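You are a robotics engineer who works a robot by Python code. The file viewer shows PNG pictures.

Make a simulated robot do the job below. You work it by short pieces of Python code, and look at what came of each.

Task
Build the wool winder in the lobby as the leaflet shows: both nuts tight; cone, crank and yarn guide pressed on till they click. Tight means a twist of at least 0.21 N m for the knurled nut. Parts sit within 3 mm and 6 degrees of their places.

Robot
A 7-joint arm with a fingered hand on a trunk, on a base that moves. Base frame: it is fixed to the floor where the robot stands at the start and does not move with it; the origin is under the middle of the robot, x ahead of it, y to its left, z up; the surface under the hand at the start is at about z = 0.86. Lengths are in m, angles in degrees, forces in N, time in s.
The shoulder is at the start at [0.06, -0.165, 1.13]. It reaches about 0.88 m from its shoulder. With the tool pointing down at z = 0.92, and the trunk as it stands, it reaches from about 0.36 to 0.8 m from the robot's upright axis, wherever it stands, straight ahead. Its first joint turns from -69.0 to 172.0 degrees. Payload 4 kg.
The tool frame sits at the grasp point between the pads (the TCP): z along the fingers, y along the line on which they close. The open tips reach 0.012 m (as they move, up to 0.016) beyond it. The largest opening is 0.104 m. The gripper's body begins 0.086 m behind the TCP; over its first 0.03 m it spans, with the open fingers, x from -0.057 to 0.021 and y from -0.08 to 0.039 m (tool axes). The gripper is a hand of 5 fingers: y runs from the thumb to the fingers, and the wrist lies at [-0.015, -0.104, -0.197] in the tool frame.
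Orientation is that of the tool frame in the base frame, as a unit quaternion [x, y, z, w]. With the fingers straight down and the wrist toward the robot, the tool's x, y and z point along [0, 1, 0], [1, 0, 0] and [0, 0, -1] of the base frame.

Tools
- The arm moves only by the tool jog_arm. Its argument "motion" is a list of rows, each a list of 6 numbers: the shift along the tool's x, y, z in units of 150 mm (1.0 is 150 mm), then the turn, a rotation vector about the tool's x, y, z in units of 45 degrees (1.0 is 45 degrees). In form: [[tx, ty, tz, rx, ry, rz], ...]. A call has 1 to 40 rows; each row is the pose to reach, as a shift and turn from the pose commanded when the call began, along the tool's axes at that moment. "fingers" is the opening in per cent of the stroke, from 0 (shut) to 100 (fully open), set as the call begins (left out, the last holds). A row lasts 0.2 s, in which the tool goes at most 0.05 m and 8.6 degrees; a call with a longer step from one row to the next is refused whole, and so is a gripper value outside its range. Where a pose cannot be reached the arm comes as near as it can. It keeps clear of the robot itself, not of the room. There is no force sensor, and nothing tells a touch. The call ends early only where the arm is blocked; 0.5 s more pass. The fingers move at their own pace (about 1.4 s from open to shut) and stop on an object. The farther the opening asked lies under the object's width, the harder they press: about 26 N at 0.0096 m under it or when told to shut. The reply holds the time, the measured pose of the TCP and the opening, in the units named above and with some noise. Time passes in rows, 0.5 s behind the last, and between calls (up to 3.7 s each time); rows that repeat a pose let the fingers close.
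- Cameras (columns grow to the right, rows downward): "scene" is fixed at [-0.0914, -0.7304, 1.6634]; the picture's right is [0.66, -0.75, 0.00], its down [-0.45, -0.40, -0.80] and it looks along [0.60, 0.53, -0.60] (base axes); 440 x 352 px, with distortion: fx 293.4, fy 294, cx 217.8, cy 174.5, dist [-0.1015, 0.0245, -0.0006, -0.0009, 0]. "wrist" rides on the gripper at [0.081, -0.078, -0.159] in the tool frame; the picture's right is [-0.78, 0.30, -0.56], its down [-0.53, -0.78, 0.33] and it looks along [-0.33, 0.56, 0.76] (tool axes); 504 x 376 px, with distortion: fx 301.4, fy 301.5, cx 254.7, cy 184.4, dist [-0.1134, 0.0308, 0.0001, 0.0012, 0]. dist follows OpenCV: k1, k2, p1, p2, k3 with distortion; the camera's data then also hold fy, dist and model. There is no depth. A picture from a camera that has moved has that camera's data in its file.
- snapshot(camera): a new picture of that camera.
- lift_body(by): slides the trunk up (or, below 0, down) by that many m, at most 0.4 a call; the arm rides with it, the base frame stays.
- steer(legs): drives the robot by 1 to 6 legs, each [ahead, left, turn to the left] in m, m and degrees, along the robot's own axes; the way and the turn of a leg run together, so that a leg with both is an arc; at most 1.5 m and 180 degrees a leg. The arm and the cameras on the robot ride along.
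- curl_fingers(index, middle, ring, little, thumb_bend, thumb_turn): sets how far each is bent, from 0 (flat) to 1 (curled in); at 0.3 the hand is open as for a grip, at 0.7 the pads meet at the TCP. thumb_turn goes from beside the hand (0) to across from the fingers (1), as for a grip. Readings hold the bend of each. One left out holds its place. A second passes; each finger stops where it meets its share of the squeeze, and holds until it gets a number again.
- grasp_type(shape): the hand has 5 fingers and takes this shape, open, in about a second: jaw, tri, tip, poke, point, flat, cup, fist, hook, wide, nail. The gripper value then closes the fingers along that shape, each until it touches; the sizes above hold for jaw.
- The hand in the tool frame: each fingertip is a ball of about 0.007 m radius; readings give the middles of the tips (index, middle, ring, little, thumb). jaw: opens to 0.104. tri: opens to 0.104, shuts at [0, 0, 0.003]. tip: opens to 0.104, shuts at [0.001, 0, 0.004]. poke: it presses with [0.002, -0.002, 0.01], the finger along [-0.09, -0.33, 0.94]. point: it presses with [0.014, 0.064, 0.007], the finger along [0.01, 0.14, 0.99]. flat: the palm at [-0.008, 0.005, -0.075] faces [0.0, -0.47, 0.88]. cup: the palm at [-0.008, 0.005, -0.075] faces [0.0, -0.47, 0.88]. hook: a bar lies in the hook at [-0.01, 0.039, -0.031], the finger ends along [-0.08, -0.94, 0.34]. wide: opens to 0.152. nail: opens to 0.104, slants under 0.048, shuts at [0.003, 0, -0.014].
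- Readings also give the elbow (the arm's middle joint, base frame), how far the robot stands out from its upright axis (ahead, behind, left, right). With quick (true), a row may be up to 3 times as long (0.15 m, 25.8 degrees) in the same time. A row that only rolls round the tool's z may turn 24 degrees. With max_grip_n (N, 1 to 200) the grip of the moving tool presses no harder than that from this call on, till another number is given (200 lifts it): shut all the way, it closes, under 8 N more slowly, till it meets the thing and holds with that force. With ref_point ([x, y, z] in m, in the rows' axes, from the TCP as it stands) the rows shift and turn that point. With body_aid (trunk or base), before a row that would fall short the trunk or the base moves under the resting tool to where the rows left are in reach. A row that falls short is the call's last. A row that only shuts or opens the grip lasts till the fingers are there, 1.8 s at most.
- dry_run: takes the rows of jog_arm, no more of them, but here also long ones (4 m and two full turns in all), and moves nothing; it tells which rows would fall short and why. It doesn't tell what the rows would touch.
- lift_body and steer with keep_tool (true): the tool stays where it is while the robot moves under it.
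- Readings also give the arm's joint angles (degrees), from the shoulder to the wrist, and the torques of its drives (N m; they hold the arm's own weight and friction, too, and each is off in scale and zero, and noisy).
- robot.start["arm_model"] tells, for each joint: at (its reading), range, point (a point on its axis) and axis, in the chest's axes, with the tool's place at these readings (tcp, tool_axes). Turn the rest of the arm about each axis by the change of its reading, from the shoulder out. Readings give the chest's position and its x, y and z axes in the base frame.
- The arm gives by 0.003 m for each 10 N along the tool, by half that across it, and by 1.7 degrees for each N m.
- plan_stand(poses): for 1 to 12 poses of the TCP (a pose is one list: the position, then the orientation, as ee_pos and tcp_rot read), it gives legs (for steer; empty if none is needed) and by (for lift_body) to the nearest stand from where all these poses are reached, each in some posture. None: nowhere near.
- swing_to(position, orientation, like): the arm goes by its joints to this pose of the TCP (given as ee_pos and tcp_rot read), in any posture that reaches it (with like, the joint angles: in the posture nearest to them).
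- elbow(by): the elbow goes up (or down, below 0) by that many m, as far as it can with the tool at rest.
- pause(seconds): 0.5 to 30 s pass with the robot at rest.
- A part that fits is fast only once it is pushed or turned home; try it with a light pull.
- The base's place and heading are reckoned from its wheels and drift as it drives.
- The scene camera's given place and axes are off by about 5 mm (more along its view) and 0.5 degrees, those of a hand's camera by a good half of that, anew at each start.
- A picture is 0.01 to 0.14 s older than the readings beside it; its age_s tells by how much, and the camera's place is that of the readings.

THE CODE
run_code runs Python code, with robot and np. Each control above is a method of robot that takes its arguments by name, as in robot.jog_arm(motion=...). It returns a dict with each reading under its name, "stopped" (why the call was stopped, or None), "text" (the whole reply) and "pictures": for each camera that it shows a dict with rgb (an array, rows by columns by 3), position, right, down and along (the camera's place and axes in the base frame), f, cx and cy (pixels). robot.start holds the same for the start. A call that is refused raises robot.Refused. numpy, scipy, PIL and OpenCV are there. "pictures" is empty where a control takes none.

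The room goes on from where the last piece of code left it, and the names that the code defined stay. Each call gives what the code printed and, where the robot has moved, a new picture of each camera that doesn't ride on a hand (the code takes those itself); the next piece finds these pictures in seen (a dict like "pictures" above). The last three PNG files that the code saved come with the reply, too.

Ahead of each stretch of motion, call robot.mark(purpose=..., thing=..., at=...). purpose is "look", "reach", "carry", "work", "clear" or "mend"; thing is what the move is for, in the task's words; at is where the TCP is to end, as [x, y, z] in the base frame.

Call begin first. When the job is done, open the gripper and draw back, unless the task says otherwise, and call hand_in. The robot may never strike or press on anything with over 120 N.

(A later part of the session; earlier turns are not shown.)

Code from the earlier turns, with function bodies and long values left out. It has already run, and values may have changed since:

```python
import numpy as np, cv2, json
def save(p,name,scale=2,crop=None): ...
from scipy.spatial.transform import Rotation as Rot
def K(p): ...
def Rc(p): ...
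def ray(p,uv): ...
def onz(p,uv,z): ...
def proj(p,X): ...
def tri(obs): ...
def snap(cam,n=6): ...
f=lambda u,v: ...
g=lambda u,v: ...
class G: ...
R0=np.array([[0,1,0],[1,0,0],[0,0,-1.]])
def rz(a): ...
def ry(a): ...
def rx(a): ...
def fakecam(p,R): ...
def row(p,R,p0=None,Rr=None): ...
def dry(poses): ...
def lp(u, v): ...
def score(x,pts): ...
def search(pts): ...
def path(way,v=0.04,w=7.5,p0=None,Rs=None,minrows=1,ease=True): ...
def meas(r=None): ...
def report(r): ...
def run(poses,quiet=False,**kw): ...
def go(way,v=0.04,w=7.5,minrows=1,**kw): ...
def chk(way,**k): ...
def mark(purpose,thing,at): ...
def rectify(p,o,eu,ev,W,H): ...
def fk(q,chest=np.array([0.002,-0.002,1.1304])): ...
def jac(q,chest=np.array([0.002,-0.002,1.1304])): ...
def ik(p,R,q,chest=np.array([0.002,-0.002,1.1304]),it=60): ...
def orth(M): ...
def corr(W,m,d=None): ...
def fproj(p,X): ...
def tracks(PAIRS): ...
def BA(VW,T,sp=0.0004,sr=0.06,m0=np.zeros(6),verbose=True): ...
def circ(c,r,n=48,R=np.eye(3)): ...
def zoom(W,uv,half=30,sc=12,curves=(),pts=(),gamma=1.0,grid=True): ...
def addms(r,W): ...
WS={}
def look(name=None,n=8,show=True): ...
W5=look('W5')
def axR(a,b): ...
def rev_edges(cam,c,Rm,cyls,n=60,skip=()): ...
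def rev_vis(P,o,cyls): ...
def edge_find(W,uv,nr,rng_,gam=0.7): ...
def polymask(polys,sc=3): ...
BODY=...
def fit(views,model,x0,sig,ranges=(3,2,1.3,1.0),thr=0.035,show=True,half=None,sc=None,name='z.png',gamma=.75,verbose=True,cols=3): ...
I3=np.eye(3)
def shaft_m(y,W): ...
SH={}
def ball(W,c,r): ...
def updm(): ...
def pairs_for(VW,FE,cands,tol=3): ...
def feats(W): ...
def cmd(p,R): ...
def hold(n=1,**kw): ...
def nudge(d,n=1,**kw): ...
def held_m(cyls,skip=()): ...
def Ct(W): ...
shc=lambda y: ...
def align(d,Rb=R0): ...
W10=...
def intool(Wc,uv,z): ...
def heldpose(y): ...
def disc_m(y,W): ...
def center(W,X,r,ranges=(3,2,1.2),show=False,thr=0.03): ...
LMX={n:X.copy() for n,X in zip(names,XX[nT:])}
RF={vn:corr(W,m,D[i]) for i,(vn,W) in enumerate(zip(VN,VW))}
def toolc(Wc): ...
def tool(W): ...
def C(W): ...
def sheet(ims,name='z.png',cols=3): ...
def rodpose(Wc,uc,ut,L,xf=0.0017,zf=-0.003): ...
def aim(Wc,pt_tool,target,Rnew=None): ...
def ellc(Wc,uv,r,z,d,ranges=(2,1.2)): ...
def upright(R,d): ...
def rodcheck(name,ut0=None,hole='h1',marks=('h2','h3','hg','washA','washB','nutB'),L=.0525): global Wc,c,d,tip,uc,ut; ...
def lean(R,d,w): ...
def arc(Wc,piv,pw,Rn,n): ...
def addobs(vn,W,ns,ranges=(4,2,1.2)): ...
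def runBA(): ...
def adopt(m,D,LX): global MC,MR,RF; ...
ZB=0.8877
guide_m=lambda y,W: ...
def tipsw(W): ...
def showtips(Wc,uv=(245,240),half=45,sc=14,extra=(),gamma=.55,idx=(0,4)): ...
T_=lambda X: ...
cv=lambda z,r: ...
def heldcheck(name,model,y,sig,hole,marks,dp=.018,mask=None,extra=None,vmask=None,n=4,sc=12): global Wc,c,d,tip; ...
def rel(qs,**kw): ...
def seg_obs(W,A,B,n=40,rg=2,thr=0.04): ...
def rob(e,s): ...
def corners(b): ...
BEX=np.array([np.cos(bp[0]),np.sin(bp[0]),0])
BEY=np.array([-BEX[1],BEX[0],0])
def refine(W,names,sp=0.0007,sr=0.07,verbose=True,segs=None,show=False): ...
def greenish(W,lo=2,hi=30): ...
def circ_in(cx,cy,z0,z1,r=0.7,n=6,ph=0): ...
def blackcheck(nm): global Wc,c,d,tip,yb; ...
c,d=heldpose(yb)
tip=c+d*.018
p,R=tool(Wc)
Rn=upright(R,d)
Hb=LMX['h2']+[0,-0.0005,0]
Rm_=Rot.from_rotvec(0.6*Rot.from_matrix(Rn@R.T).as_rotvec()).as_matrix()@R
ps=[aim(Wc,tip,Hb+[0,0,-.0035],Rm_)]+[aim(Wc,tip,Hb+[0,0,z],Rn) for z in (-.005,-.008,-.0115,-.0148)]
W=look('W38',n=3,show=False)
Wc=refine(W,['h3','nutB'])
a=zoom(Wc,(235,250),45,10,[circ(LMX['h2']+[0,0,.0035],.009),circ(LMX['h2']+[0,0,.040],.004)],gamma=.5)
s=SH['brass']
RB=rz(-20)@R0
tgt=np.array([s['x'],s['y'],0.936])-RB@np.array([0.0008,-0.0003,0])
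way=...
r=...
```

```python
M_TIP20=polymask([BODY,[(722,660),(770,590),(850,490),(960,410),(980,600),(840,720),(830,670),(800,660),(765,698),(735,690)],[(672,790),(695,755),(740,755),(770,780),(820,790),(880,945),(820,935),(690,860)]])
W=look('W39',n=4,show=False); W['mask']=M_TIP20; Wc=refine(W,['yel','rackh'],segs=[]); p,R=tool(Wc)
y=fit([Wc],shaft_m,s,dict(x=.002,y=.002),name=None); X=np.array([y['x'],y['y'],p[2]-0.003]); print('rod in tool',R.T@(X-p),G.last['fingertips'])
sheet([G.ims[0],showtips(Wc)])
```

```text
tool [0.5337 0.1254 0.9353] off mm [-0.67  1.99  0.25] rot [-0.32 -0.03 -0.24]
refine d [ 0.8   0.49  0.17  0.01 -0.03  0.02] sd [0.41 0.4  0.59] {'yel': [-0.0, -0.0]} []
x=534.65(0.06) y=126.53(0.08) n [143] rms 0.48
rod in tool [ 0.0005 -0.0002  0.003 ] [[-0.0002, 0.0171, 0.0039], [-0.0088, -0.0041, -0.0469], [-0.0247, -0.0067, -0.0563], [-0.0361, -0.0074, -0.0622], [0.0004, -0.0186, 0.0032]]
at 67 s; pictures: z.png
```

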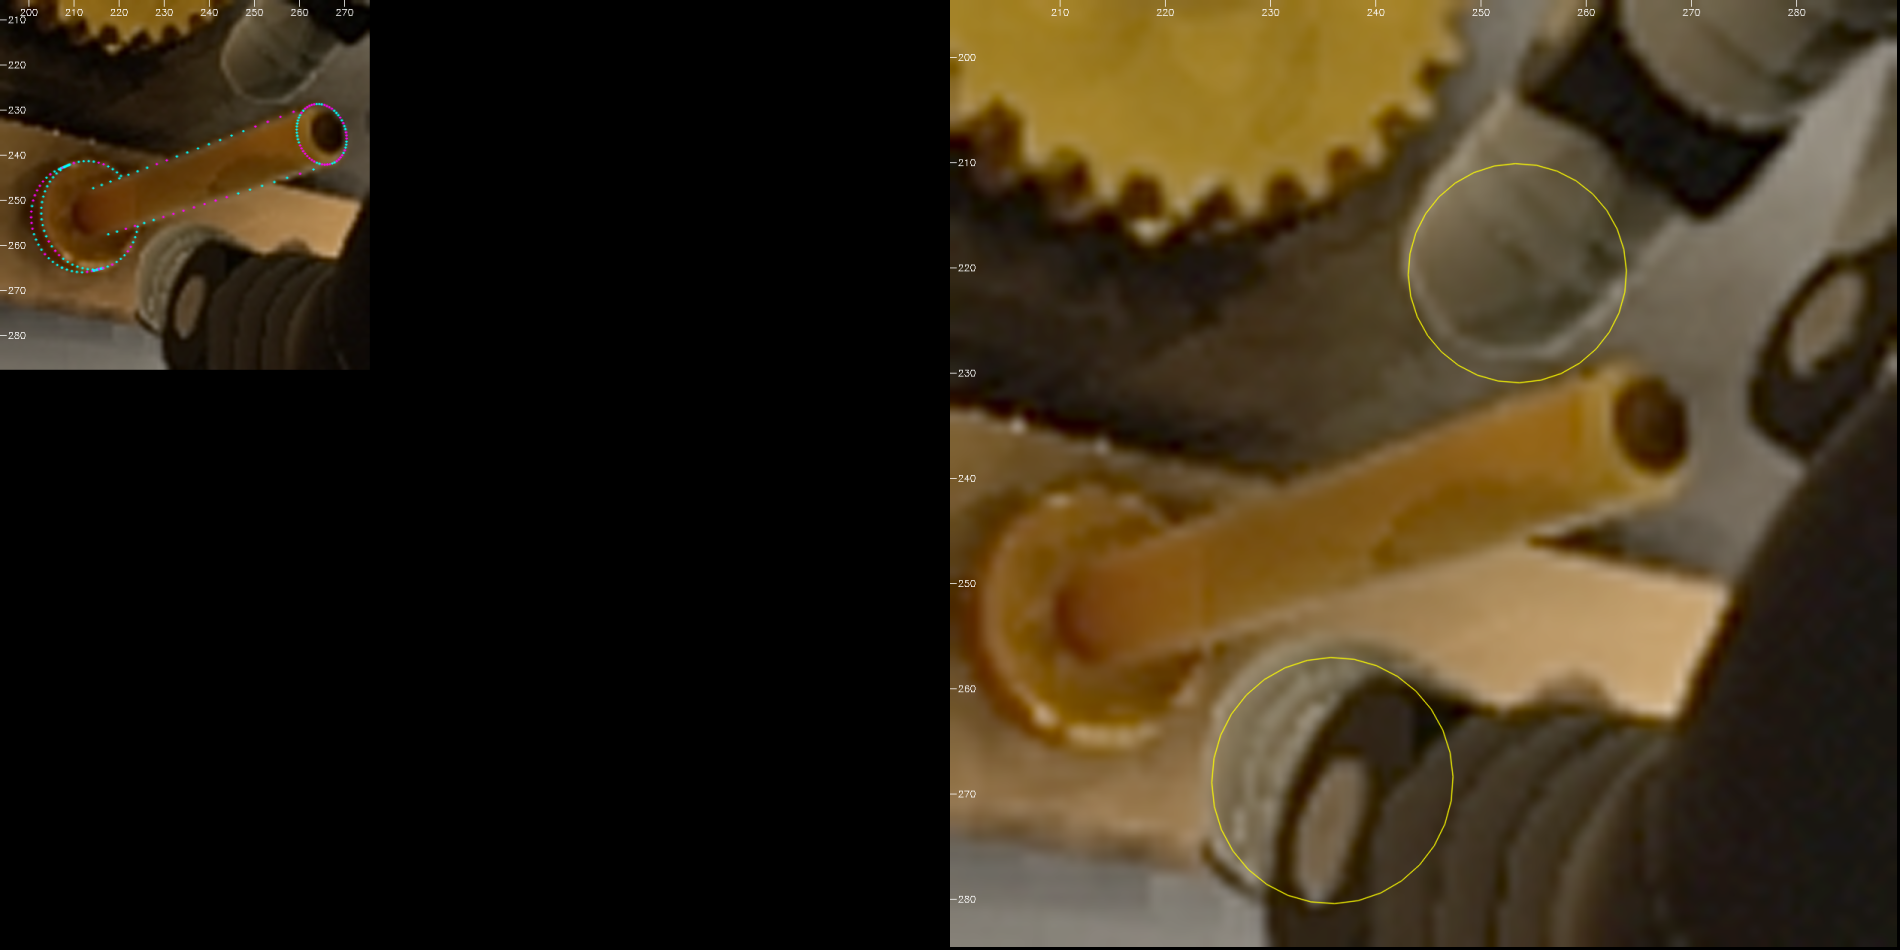

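```python
W39c=Wc; s=y
r=hold(1,fingers=4.5,max_grip_n=8); print(r['fingertips'])
mark('carry','brass shaft',(0.5514,-0.3787,0.94))
r=go([(G.p+np.array([0,0,0.035]),G.R)],v=0.012); print(r['fingertips'])
W=look('W40',n=3,show=False); W['mask']=W10['mask']; Wc=C(W)
M_PIN=polymask([BODY,[(705,690),(740,630),(800,540),(960,410),(980,600),(850,700),(820,670),(790,675),(750,690),(720,712)],[(680,750),(700,730),(730,725),(770,745),(820,750),(880,900),(700,830)]]); Wc['mask']=M_PIN
p0,R0_=tool(W39c); c0=R0_.T@(np.array([s['x'],s['y'],0.8874])-p0); print(c0)
hr=held_m(lambda y:[(y['rp'],-.018,y['rp'],-.0035),(y['rc'],-.0035,y['rc'],0),(y['r'],0,y['r'],y['L'])],('0t',))
yr=fit([Wc],hr,dict(x=c0[0],y=c0[1],z=c0[2],a=0.0,b=0,rc=.009,r=.004,rp=.0036,L=.0662),dict(x=.0015,y=.0015,z=.0003,a=.04,b=.04,rp=.0005),sc=12,ranges=(4,3,2,1.2))
```

```text
t 67.9 stop None pos [0.5334 0.1233 0.9347] err mm [-1.  -0.1 -0.3] rot [-0.3 -0.1 -0.3] gap 0.007 q [91.2, 1.9, -108.0, 91.1, 55.9, -86.8, 115.8]
[[0.0019, 0.0091, 0.0044], [-0.0089, -0.003, -0.0518], [-0.025, -0.0066, -0.0605], [-0.0354, -0.0087, -0.0656], [-0.0002, -0.0095, 0.0028]]
t 69.2 stop None pos [0.533  0.1233 0.9689] err mm [-1.4 -0.1 -1.1] rot [-0.2 -0.1 -0.3] gap 0.0074 q [93.8, 2.8, -105.1, 92.5, 58.3, -89.2, 114.0]
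[[0.0015, 0.0088, 0.0044], [-0.0087, -0.0024, -0.0577], [-0.0258, -0.005, -0.0652], [-0.0367, -0.007, -0.0703], [-0.0002, -0.0095, 0.0028]]
tool [0.5339 0.1242 0.9696] off mm [-0.51  0.73 -0.35] rot [-0.45  0.03 -0.24]
[ 0.0006 -0.0002  0.048 ]
x=0.91(0.13) y=0.21(0.13) z=48.14(0.29) a=37.93(2.54) b=7.72(2.41) rp=3.93(0.15) n [183] rms 0.44
at 69 s; pictures: scene, z.png
```

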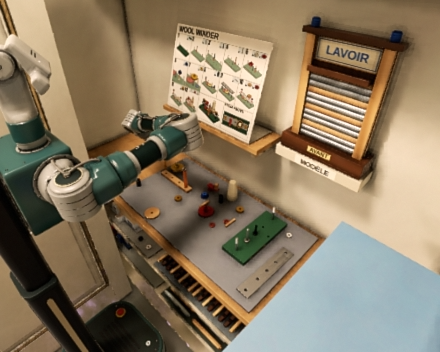

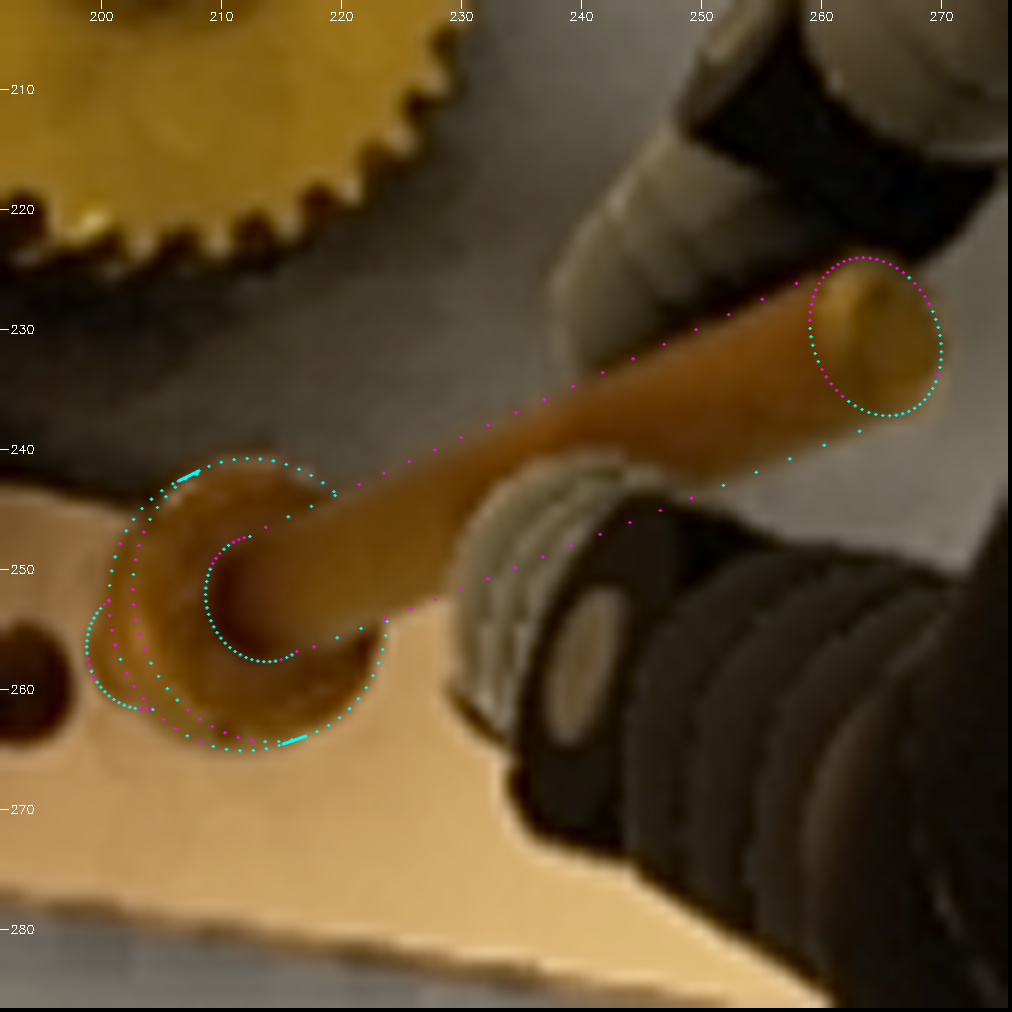

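```python
c,d=heldpose(yr); tip=c+d*.018
u=np.array([-0.4,0.915,0]); LE=0.075
Rh=lean(RB,d,-u*LE+[0,0,-1])
G.off=np.array([-0.2e-3,2.0e-3,1.6e-3]); G.rfix=Rot.from_rotvec(np.radians([-0.1,-0.05,0.05])).as_matrix()
tgt=LMX['h3']-u*0.002+[0,0,0.004]-Rh@tip
way=[(G.p+[-0.01,0,0.04],G.R),cmd((0.475,0.05,1.04),RB),cmd((0.47,-0.08,1.045),RB),cmd((0.525,-0.30,1.035),RB),cmd(tgt+[-0.003,0.005,0.05],Rh),cmd(tgt+[0,0,0.015],Rh),cmd(tgt+[0,0,0.004],Rh)]
r=chk(way)
if 'every row is in reach' in r['text']:
    r=run(path(way)+[cmd(tgt,Rh)]); print(r['fingertips'])
```

```text
17 every row is in reach

t 73.3 stop None pos [ 0.5469 -0.3785  0.9575] err mm [-1.2  0.1  1.5] rot [-0.2  0.1 -0.1] gap 0.0074 q [95.9, 75.6, -112.7, 108.7, 42.8, -55.6, 71.9]
[[0.0015, 0.0088, 0.0044], [-0.0087, -0.0024, -0.0577], [-0.0251, -0.0046, -0.064], [-0.037, -0.0069, -0.0687], [0.0009, -0.0092, 0.0026]]
at 73 s; pictures: scene
```

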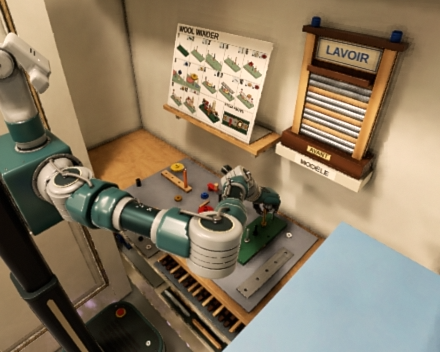

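```python
SG=dict(x=.001,y=.001,z=.0003,a=.04,b=.04)
yr=heldcheck('W41',hr,yr,SG,LMX['h3'],['nutB'],mask=M_PIN,n=4); save(WS['W41'],'w.png',3)
```

```text
tool [ 0.548  -0.3776  0.9574] off mm [-0.17  0.99  1.48] rot [-0.29  0.   -0.19]
refine d [-0.37  0.15 -0.33  0.02  0.04  0.  ] sd [0.29 0.25 0.25] {'nutB': [0.0, -0.1]} [(23, -0.02), (23, 0.13), (14, -0.04)]
x=1.35(0.13) y=-0.37(0.13) z=48.13(0.29) a=53.14(2.68) b=-5.34(2.33) n [144] rms 0.43
p [ 547.4836 -377.4127  957.0478] off [-0.6486  1.1809  1.078 ] tip-hole [-0.335  -1.9451  3.3953] dir [ 0.0182 -0.0541 -0.9984]
at 73 s; pictures: z.png, w.png
```

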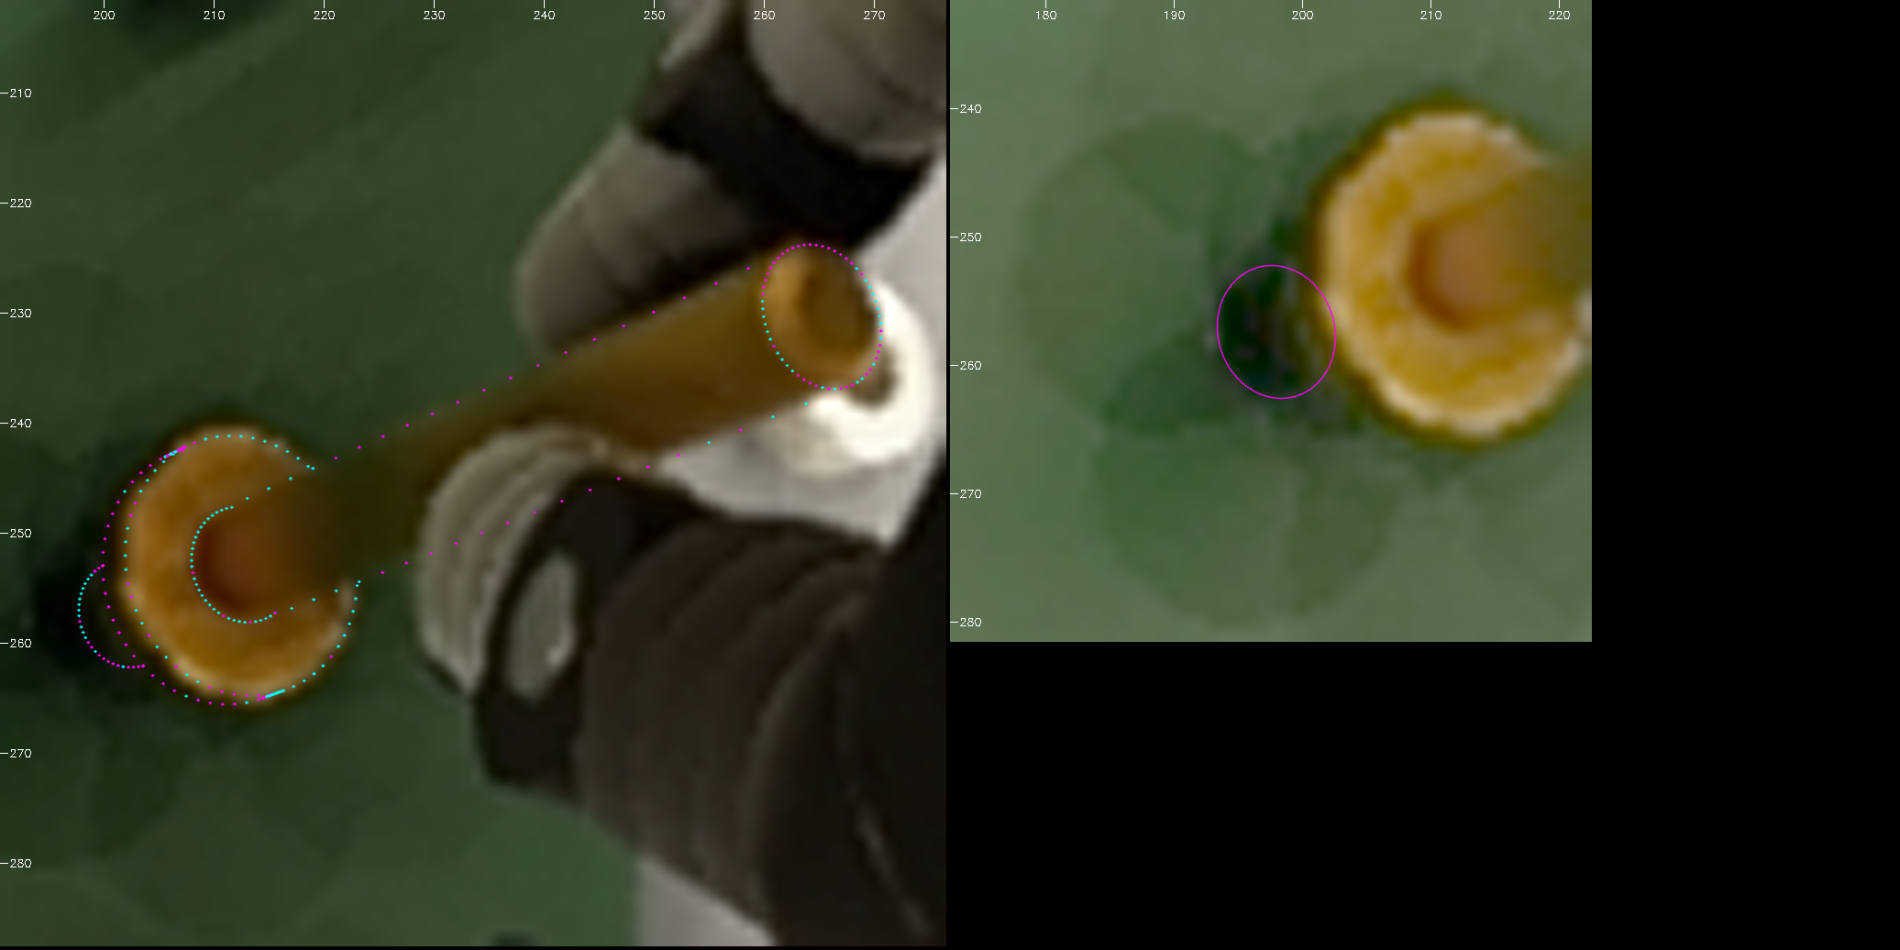

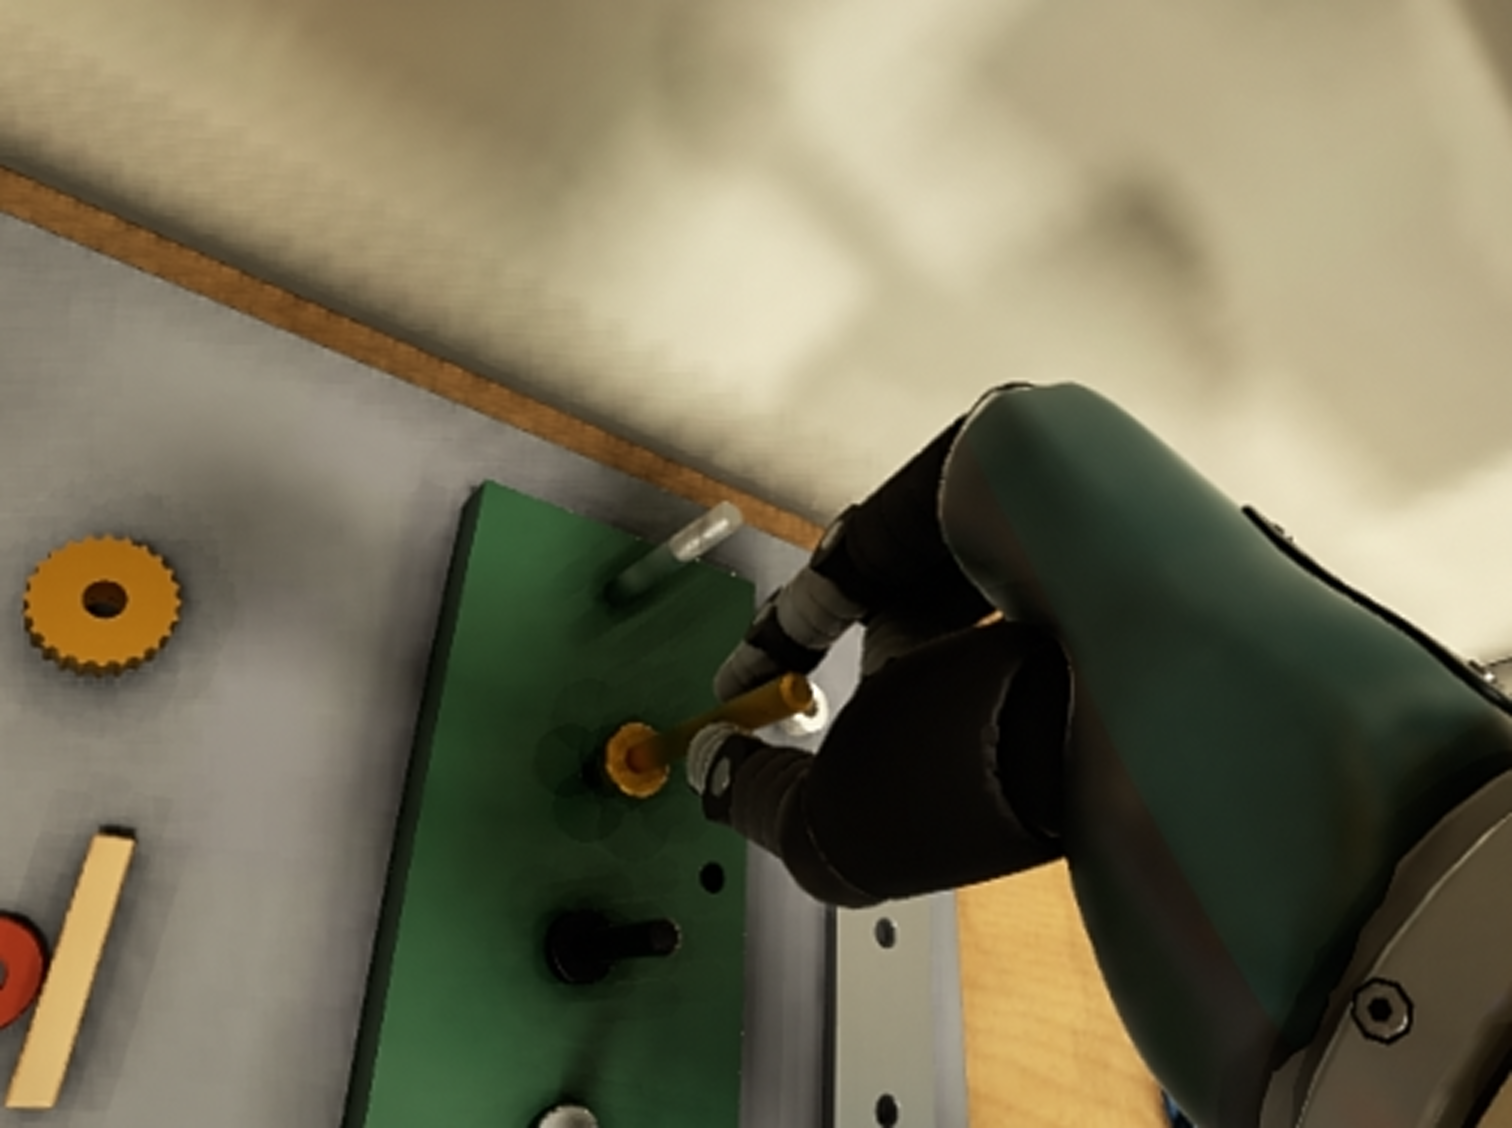

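```python
def slide(Wc,tip,hole,u,Rn=None,prof=((-1.8,0.3),(-1.5,-0.4),(-0.7,-0.6),(0.1,-0.8),(0.8,-1.1),(1.3,-1.6),(1.1,-2.6)),drift=(0,0,0)):
    u=np.array(u,float); u/=np.linalg.norm(u)
    return [aim(Wc,tip,hole+u*a*1e-3+np.array([0,0,b*1e-3])-np.array(drift)*1e-3,Rn) for a,b in prof]
p,R=tool(Wc); u=np.array([-0.1,1,0]); Rn=lean(R,d,-u*LE+[0,0,-1])
r=run(slide(Wc,tip,LMX['h3'],u,Rn,drift=(.2,.4,.3)))
yr=heldcheck('W42',hr,yr,dict(SG,z=.001),LMX['h3'],['nutB','hg'],mask=M_PIN,n=4)
```

```text
t 75.4 stop None pos [ 0.5486 -0.3757  0.9512] err mm [-0.3 -1.1  1.6] rot [ 0.1 -0.  -0.1] gap 0.0069 q [95.0, 74.4, -112.8, 108.5, 41.6, -56.6, 72.9]
tool [ 0.5484 -0.3738  0.9513] off mm [-0.51  0.81  1.63] rot [-0.01 -0.06 -0.08]
refine d [ 0.33 -0.25 -0.28 -0.01  0.03  0.05] sd [0.26 0.24 0.23] {'nutB': [-0.0, -0.0], 'hg': [-0.1, -0.1]} [(26, -0.01), (19, 0.24), (12, -0.12)]
x=1.05(0.25) y=-0.20(0.24) z=47.75(0.67) a=30.10(2.94) b=12.75(2.92) n [167] rms 0.36
p [ 548.699  -374.0179  950.9757] off [-0.1662  0.5685  1.3488] tip-hole [ 0.5823 -0.368  -2.1846] dir [ 0.0244 -0.0952 -0.9952]
at 75 s; pictures: scene, z.png
```

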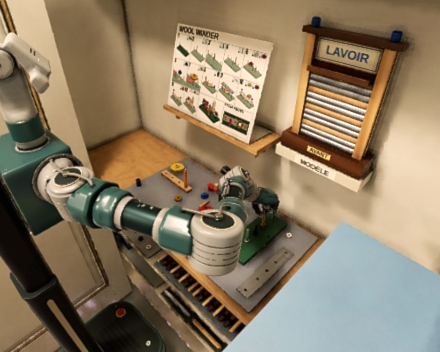

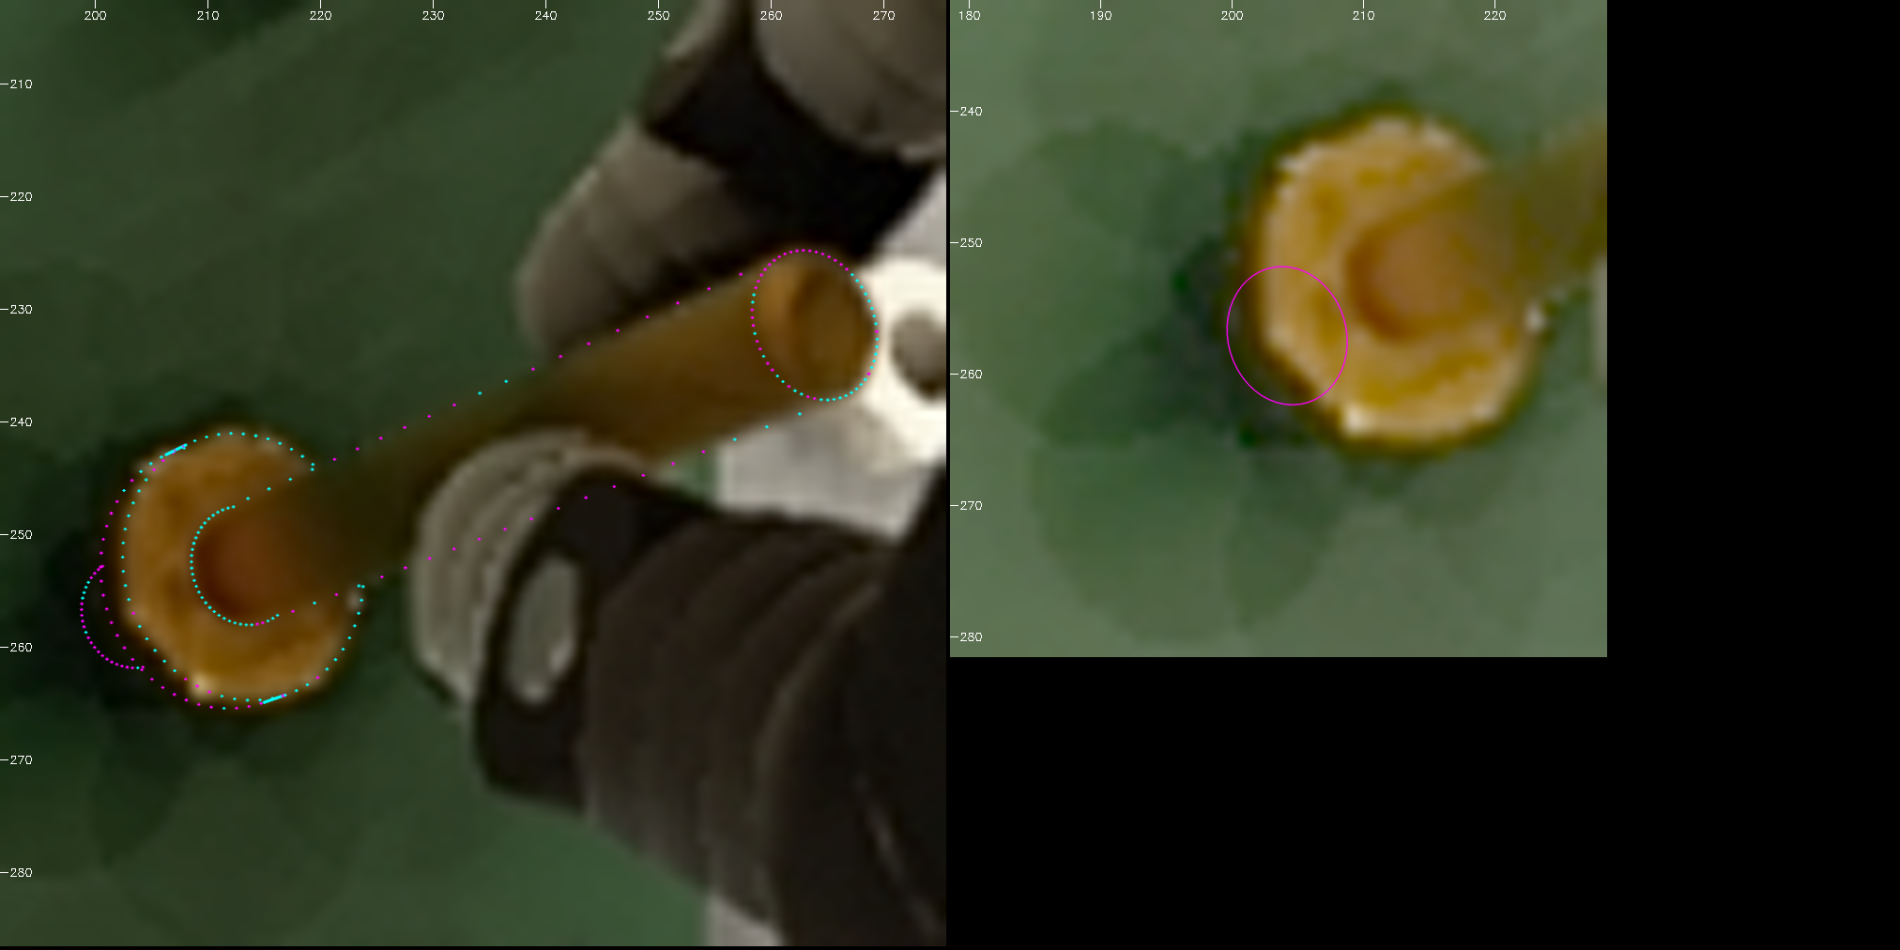

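```python
p,R=tool(Wc); Rn=upright(R,d); Hb=LMX['h3']+[0.0003,-0.0005,0]
Rm_=Rot.from_rotvec(0.6*Rot.from_matrix(Rn@R.T).as_rotvec()).as_matrix()@R
ps=[aim(Wc,tip,Hb+[0,0,-.003],Rm_)]+[aim(Wc,tip,Hb+[0,0,z],Rn) for z in (-.005,-.009,-.013,-.0158)]
r=run(ps); print(r['fingertips'])
yr=heldcheck('W43',hr,yr,dict(SG,z=.001),LMX['h3'],['nutB','hg'],mask=M_PIN,n=3)
```

```text
t 76.9 stop None pos [ 0.5509 -0.3812  0.9381] err mm [ 0.7 -0.2  1.8] rot [-0.2 -0.2  0. ] gap 0.0059 q [93.7, 75.3, -112.3, 104.6, 47.8, -50.5, 69.3]
[[0.0011, 0.009, 0.0044], [-0.008, -0.0038, -0.051], [-0.0246, -0.0057, -0.0588], [-0.0355, -0.0075, -0.0649], [0.0002, -0.01, 0.0033]]
tool [ 0.549  -0.3803  0.9386] off mm [-1.23  0.67  2.31] rot [-0.29 -0.15  0.06]
refine d [ 1.24 -0.32 -0.02  0.   -0.02 -0.04] sd [0.26 0.25 0.23] {'nutB': [0.1, -0.2], 'hg': [0.1, 0.0]} [(25, -0.04), (24, 0.13)]
x=1.44(0.26) y=-0.62(0.25) z=46.42(0.69) a=36.89(3.26) b=6.45(3.26) n [162] rms 0.4
p [ 550.1913 -380.6632  938.5652] off [0.0024 0.3113 2.3014] tip-hole [  0.2446  -0.3938 -13.5299] dir [-0.0017  0.0037 -1.    ]
at 77 s; pictures: scene, z.png
```

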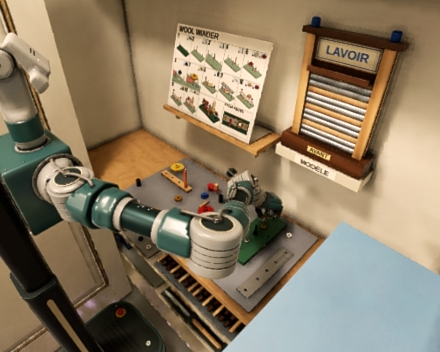

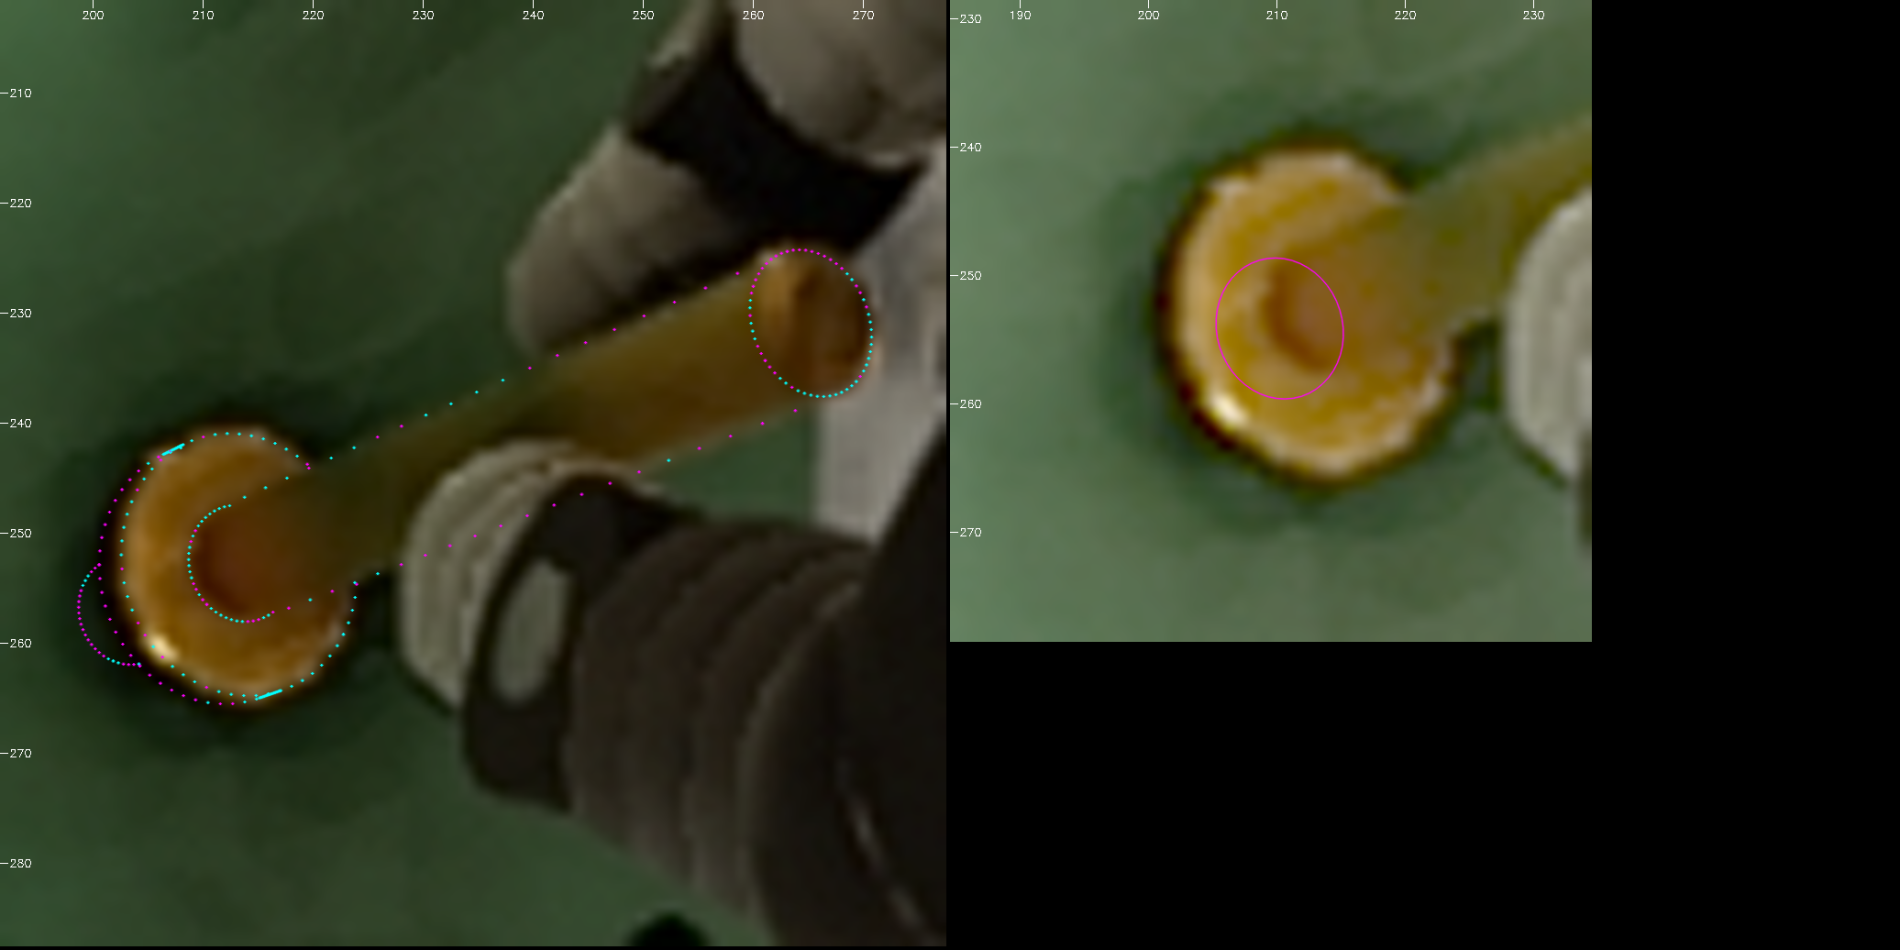

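```python
mark('clear','brass shaft',(0.551,-0.379,0.99))
r=hold(1,fingers=24)
W=look('W44',n=3,show=False); W['mask']=M_TIP20
RC={}
def rf(nm,marks=('h3','nutB','hg'),mask=None):
    if nm not in RC:
        W=WS[nm]
        if mask is not None: W['mask']=mask
        RC[nm]=refine(W,marks,verbose=False)
    return RC[nm]
for nm in ('W31','W34','W38'): rf(nm,('h3','nutB'))
for nm in ('W41','W42','W43','W44'): rf(nm,('nutB','hg'))
ring_m=lambda y,W:[((y['x'],y['y'],y['z']),axR(y.get('a',0),y.get('b',0)),[(y['r'],0,y['r'],y['h'],y['ri'])],())]
ZM=0.8697
v2=dict(RC['W42']); v2['mask']=polymask([BODY,[(700,700),(760,600),(850,500),(960,410),(980,600),(870,640),(810,680),(812,715),(770,730)]])
WH=fit([RC['W31'],RC['W38'],v2],ring_m,dict(x=LMX['white'][0],y=LMX['white'][1],z=ZM,r=.0085,h=.008,ri=.0043),dict(x=.002,y=.002,z=.001,r=.001,h=.002,ri=.0005),name=None); ims=G.ims
stud_m=lambda y,W:[((y['x'],y['y'],ZB),I3,[(y['r'],0,y['r'],y['h'])],())]
STD={}
for n,k,vs in [('far',1,[RF['W10'],RF['W22'],RC['W31'],RC['W42']]),('near',-1,[RF['W10'],RF['W11'],RF['W22'],RF['W26']])]:
    X=LMX['h2']+BEX*k*0.099
    STD[n]=fit(vs,stud_m,dict(x=X[0],y=X[1],r=.004,h=.055),dict(x=.002,y=.002,r=.0005,h=.003),name=None); ims+=G.ims[1:]
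    X=np.array([STD[n]['x'],STD[n]['y'],ZB])-LMX['h2']; print(X@BEX,X@BEY)
sheet(ims); save(W,'w.png',3)
```

```text
t 78.2 stop None pos [ 0.5496 -0.3811  0.9373] err mm [-0.6 -0.1  1. ] rot [-0.2 -0.2  0. ] gap 0.0263 q [93.6, 75.3, -112.4, 104.7, 47.6, -50.6, 69.5]
tool [ 0.5477 -0.3808  0.9377] off mm [-2.48  0.16  1.46] rot [-0.34 -0.1  -0.01]
x=589.02(0.31) y=-465.09(0.66) z=870.07(0.69) r=9.01(0.07) h=7.79(0.21) ri=4.03(0.06) n [157, 101, 73] rms 0.29
x=605.70(0.08) y=-381.97(0.07) r=3.94(0.04) h=54.82(0.14) n [75, 90, 74, 73] rms 0.31
0.09841096979040462 -4.928407652610288e-05
x=409.51(0.03) y=-370.19(0.07) r=3.85(0.03) h=56.95(0.17) n [90, 90, 79, 87] rms 0.38
-0.0981396115781833 6.555129615635405e-05
at 78 s; pictures: scene, z.png, w.png
```

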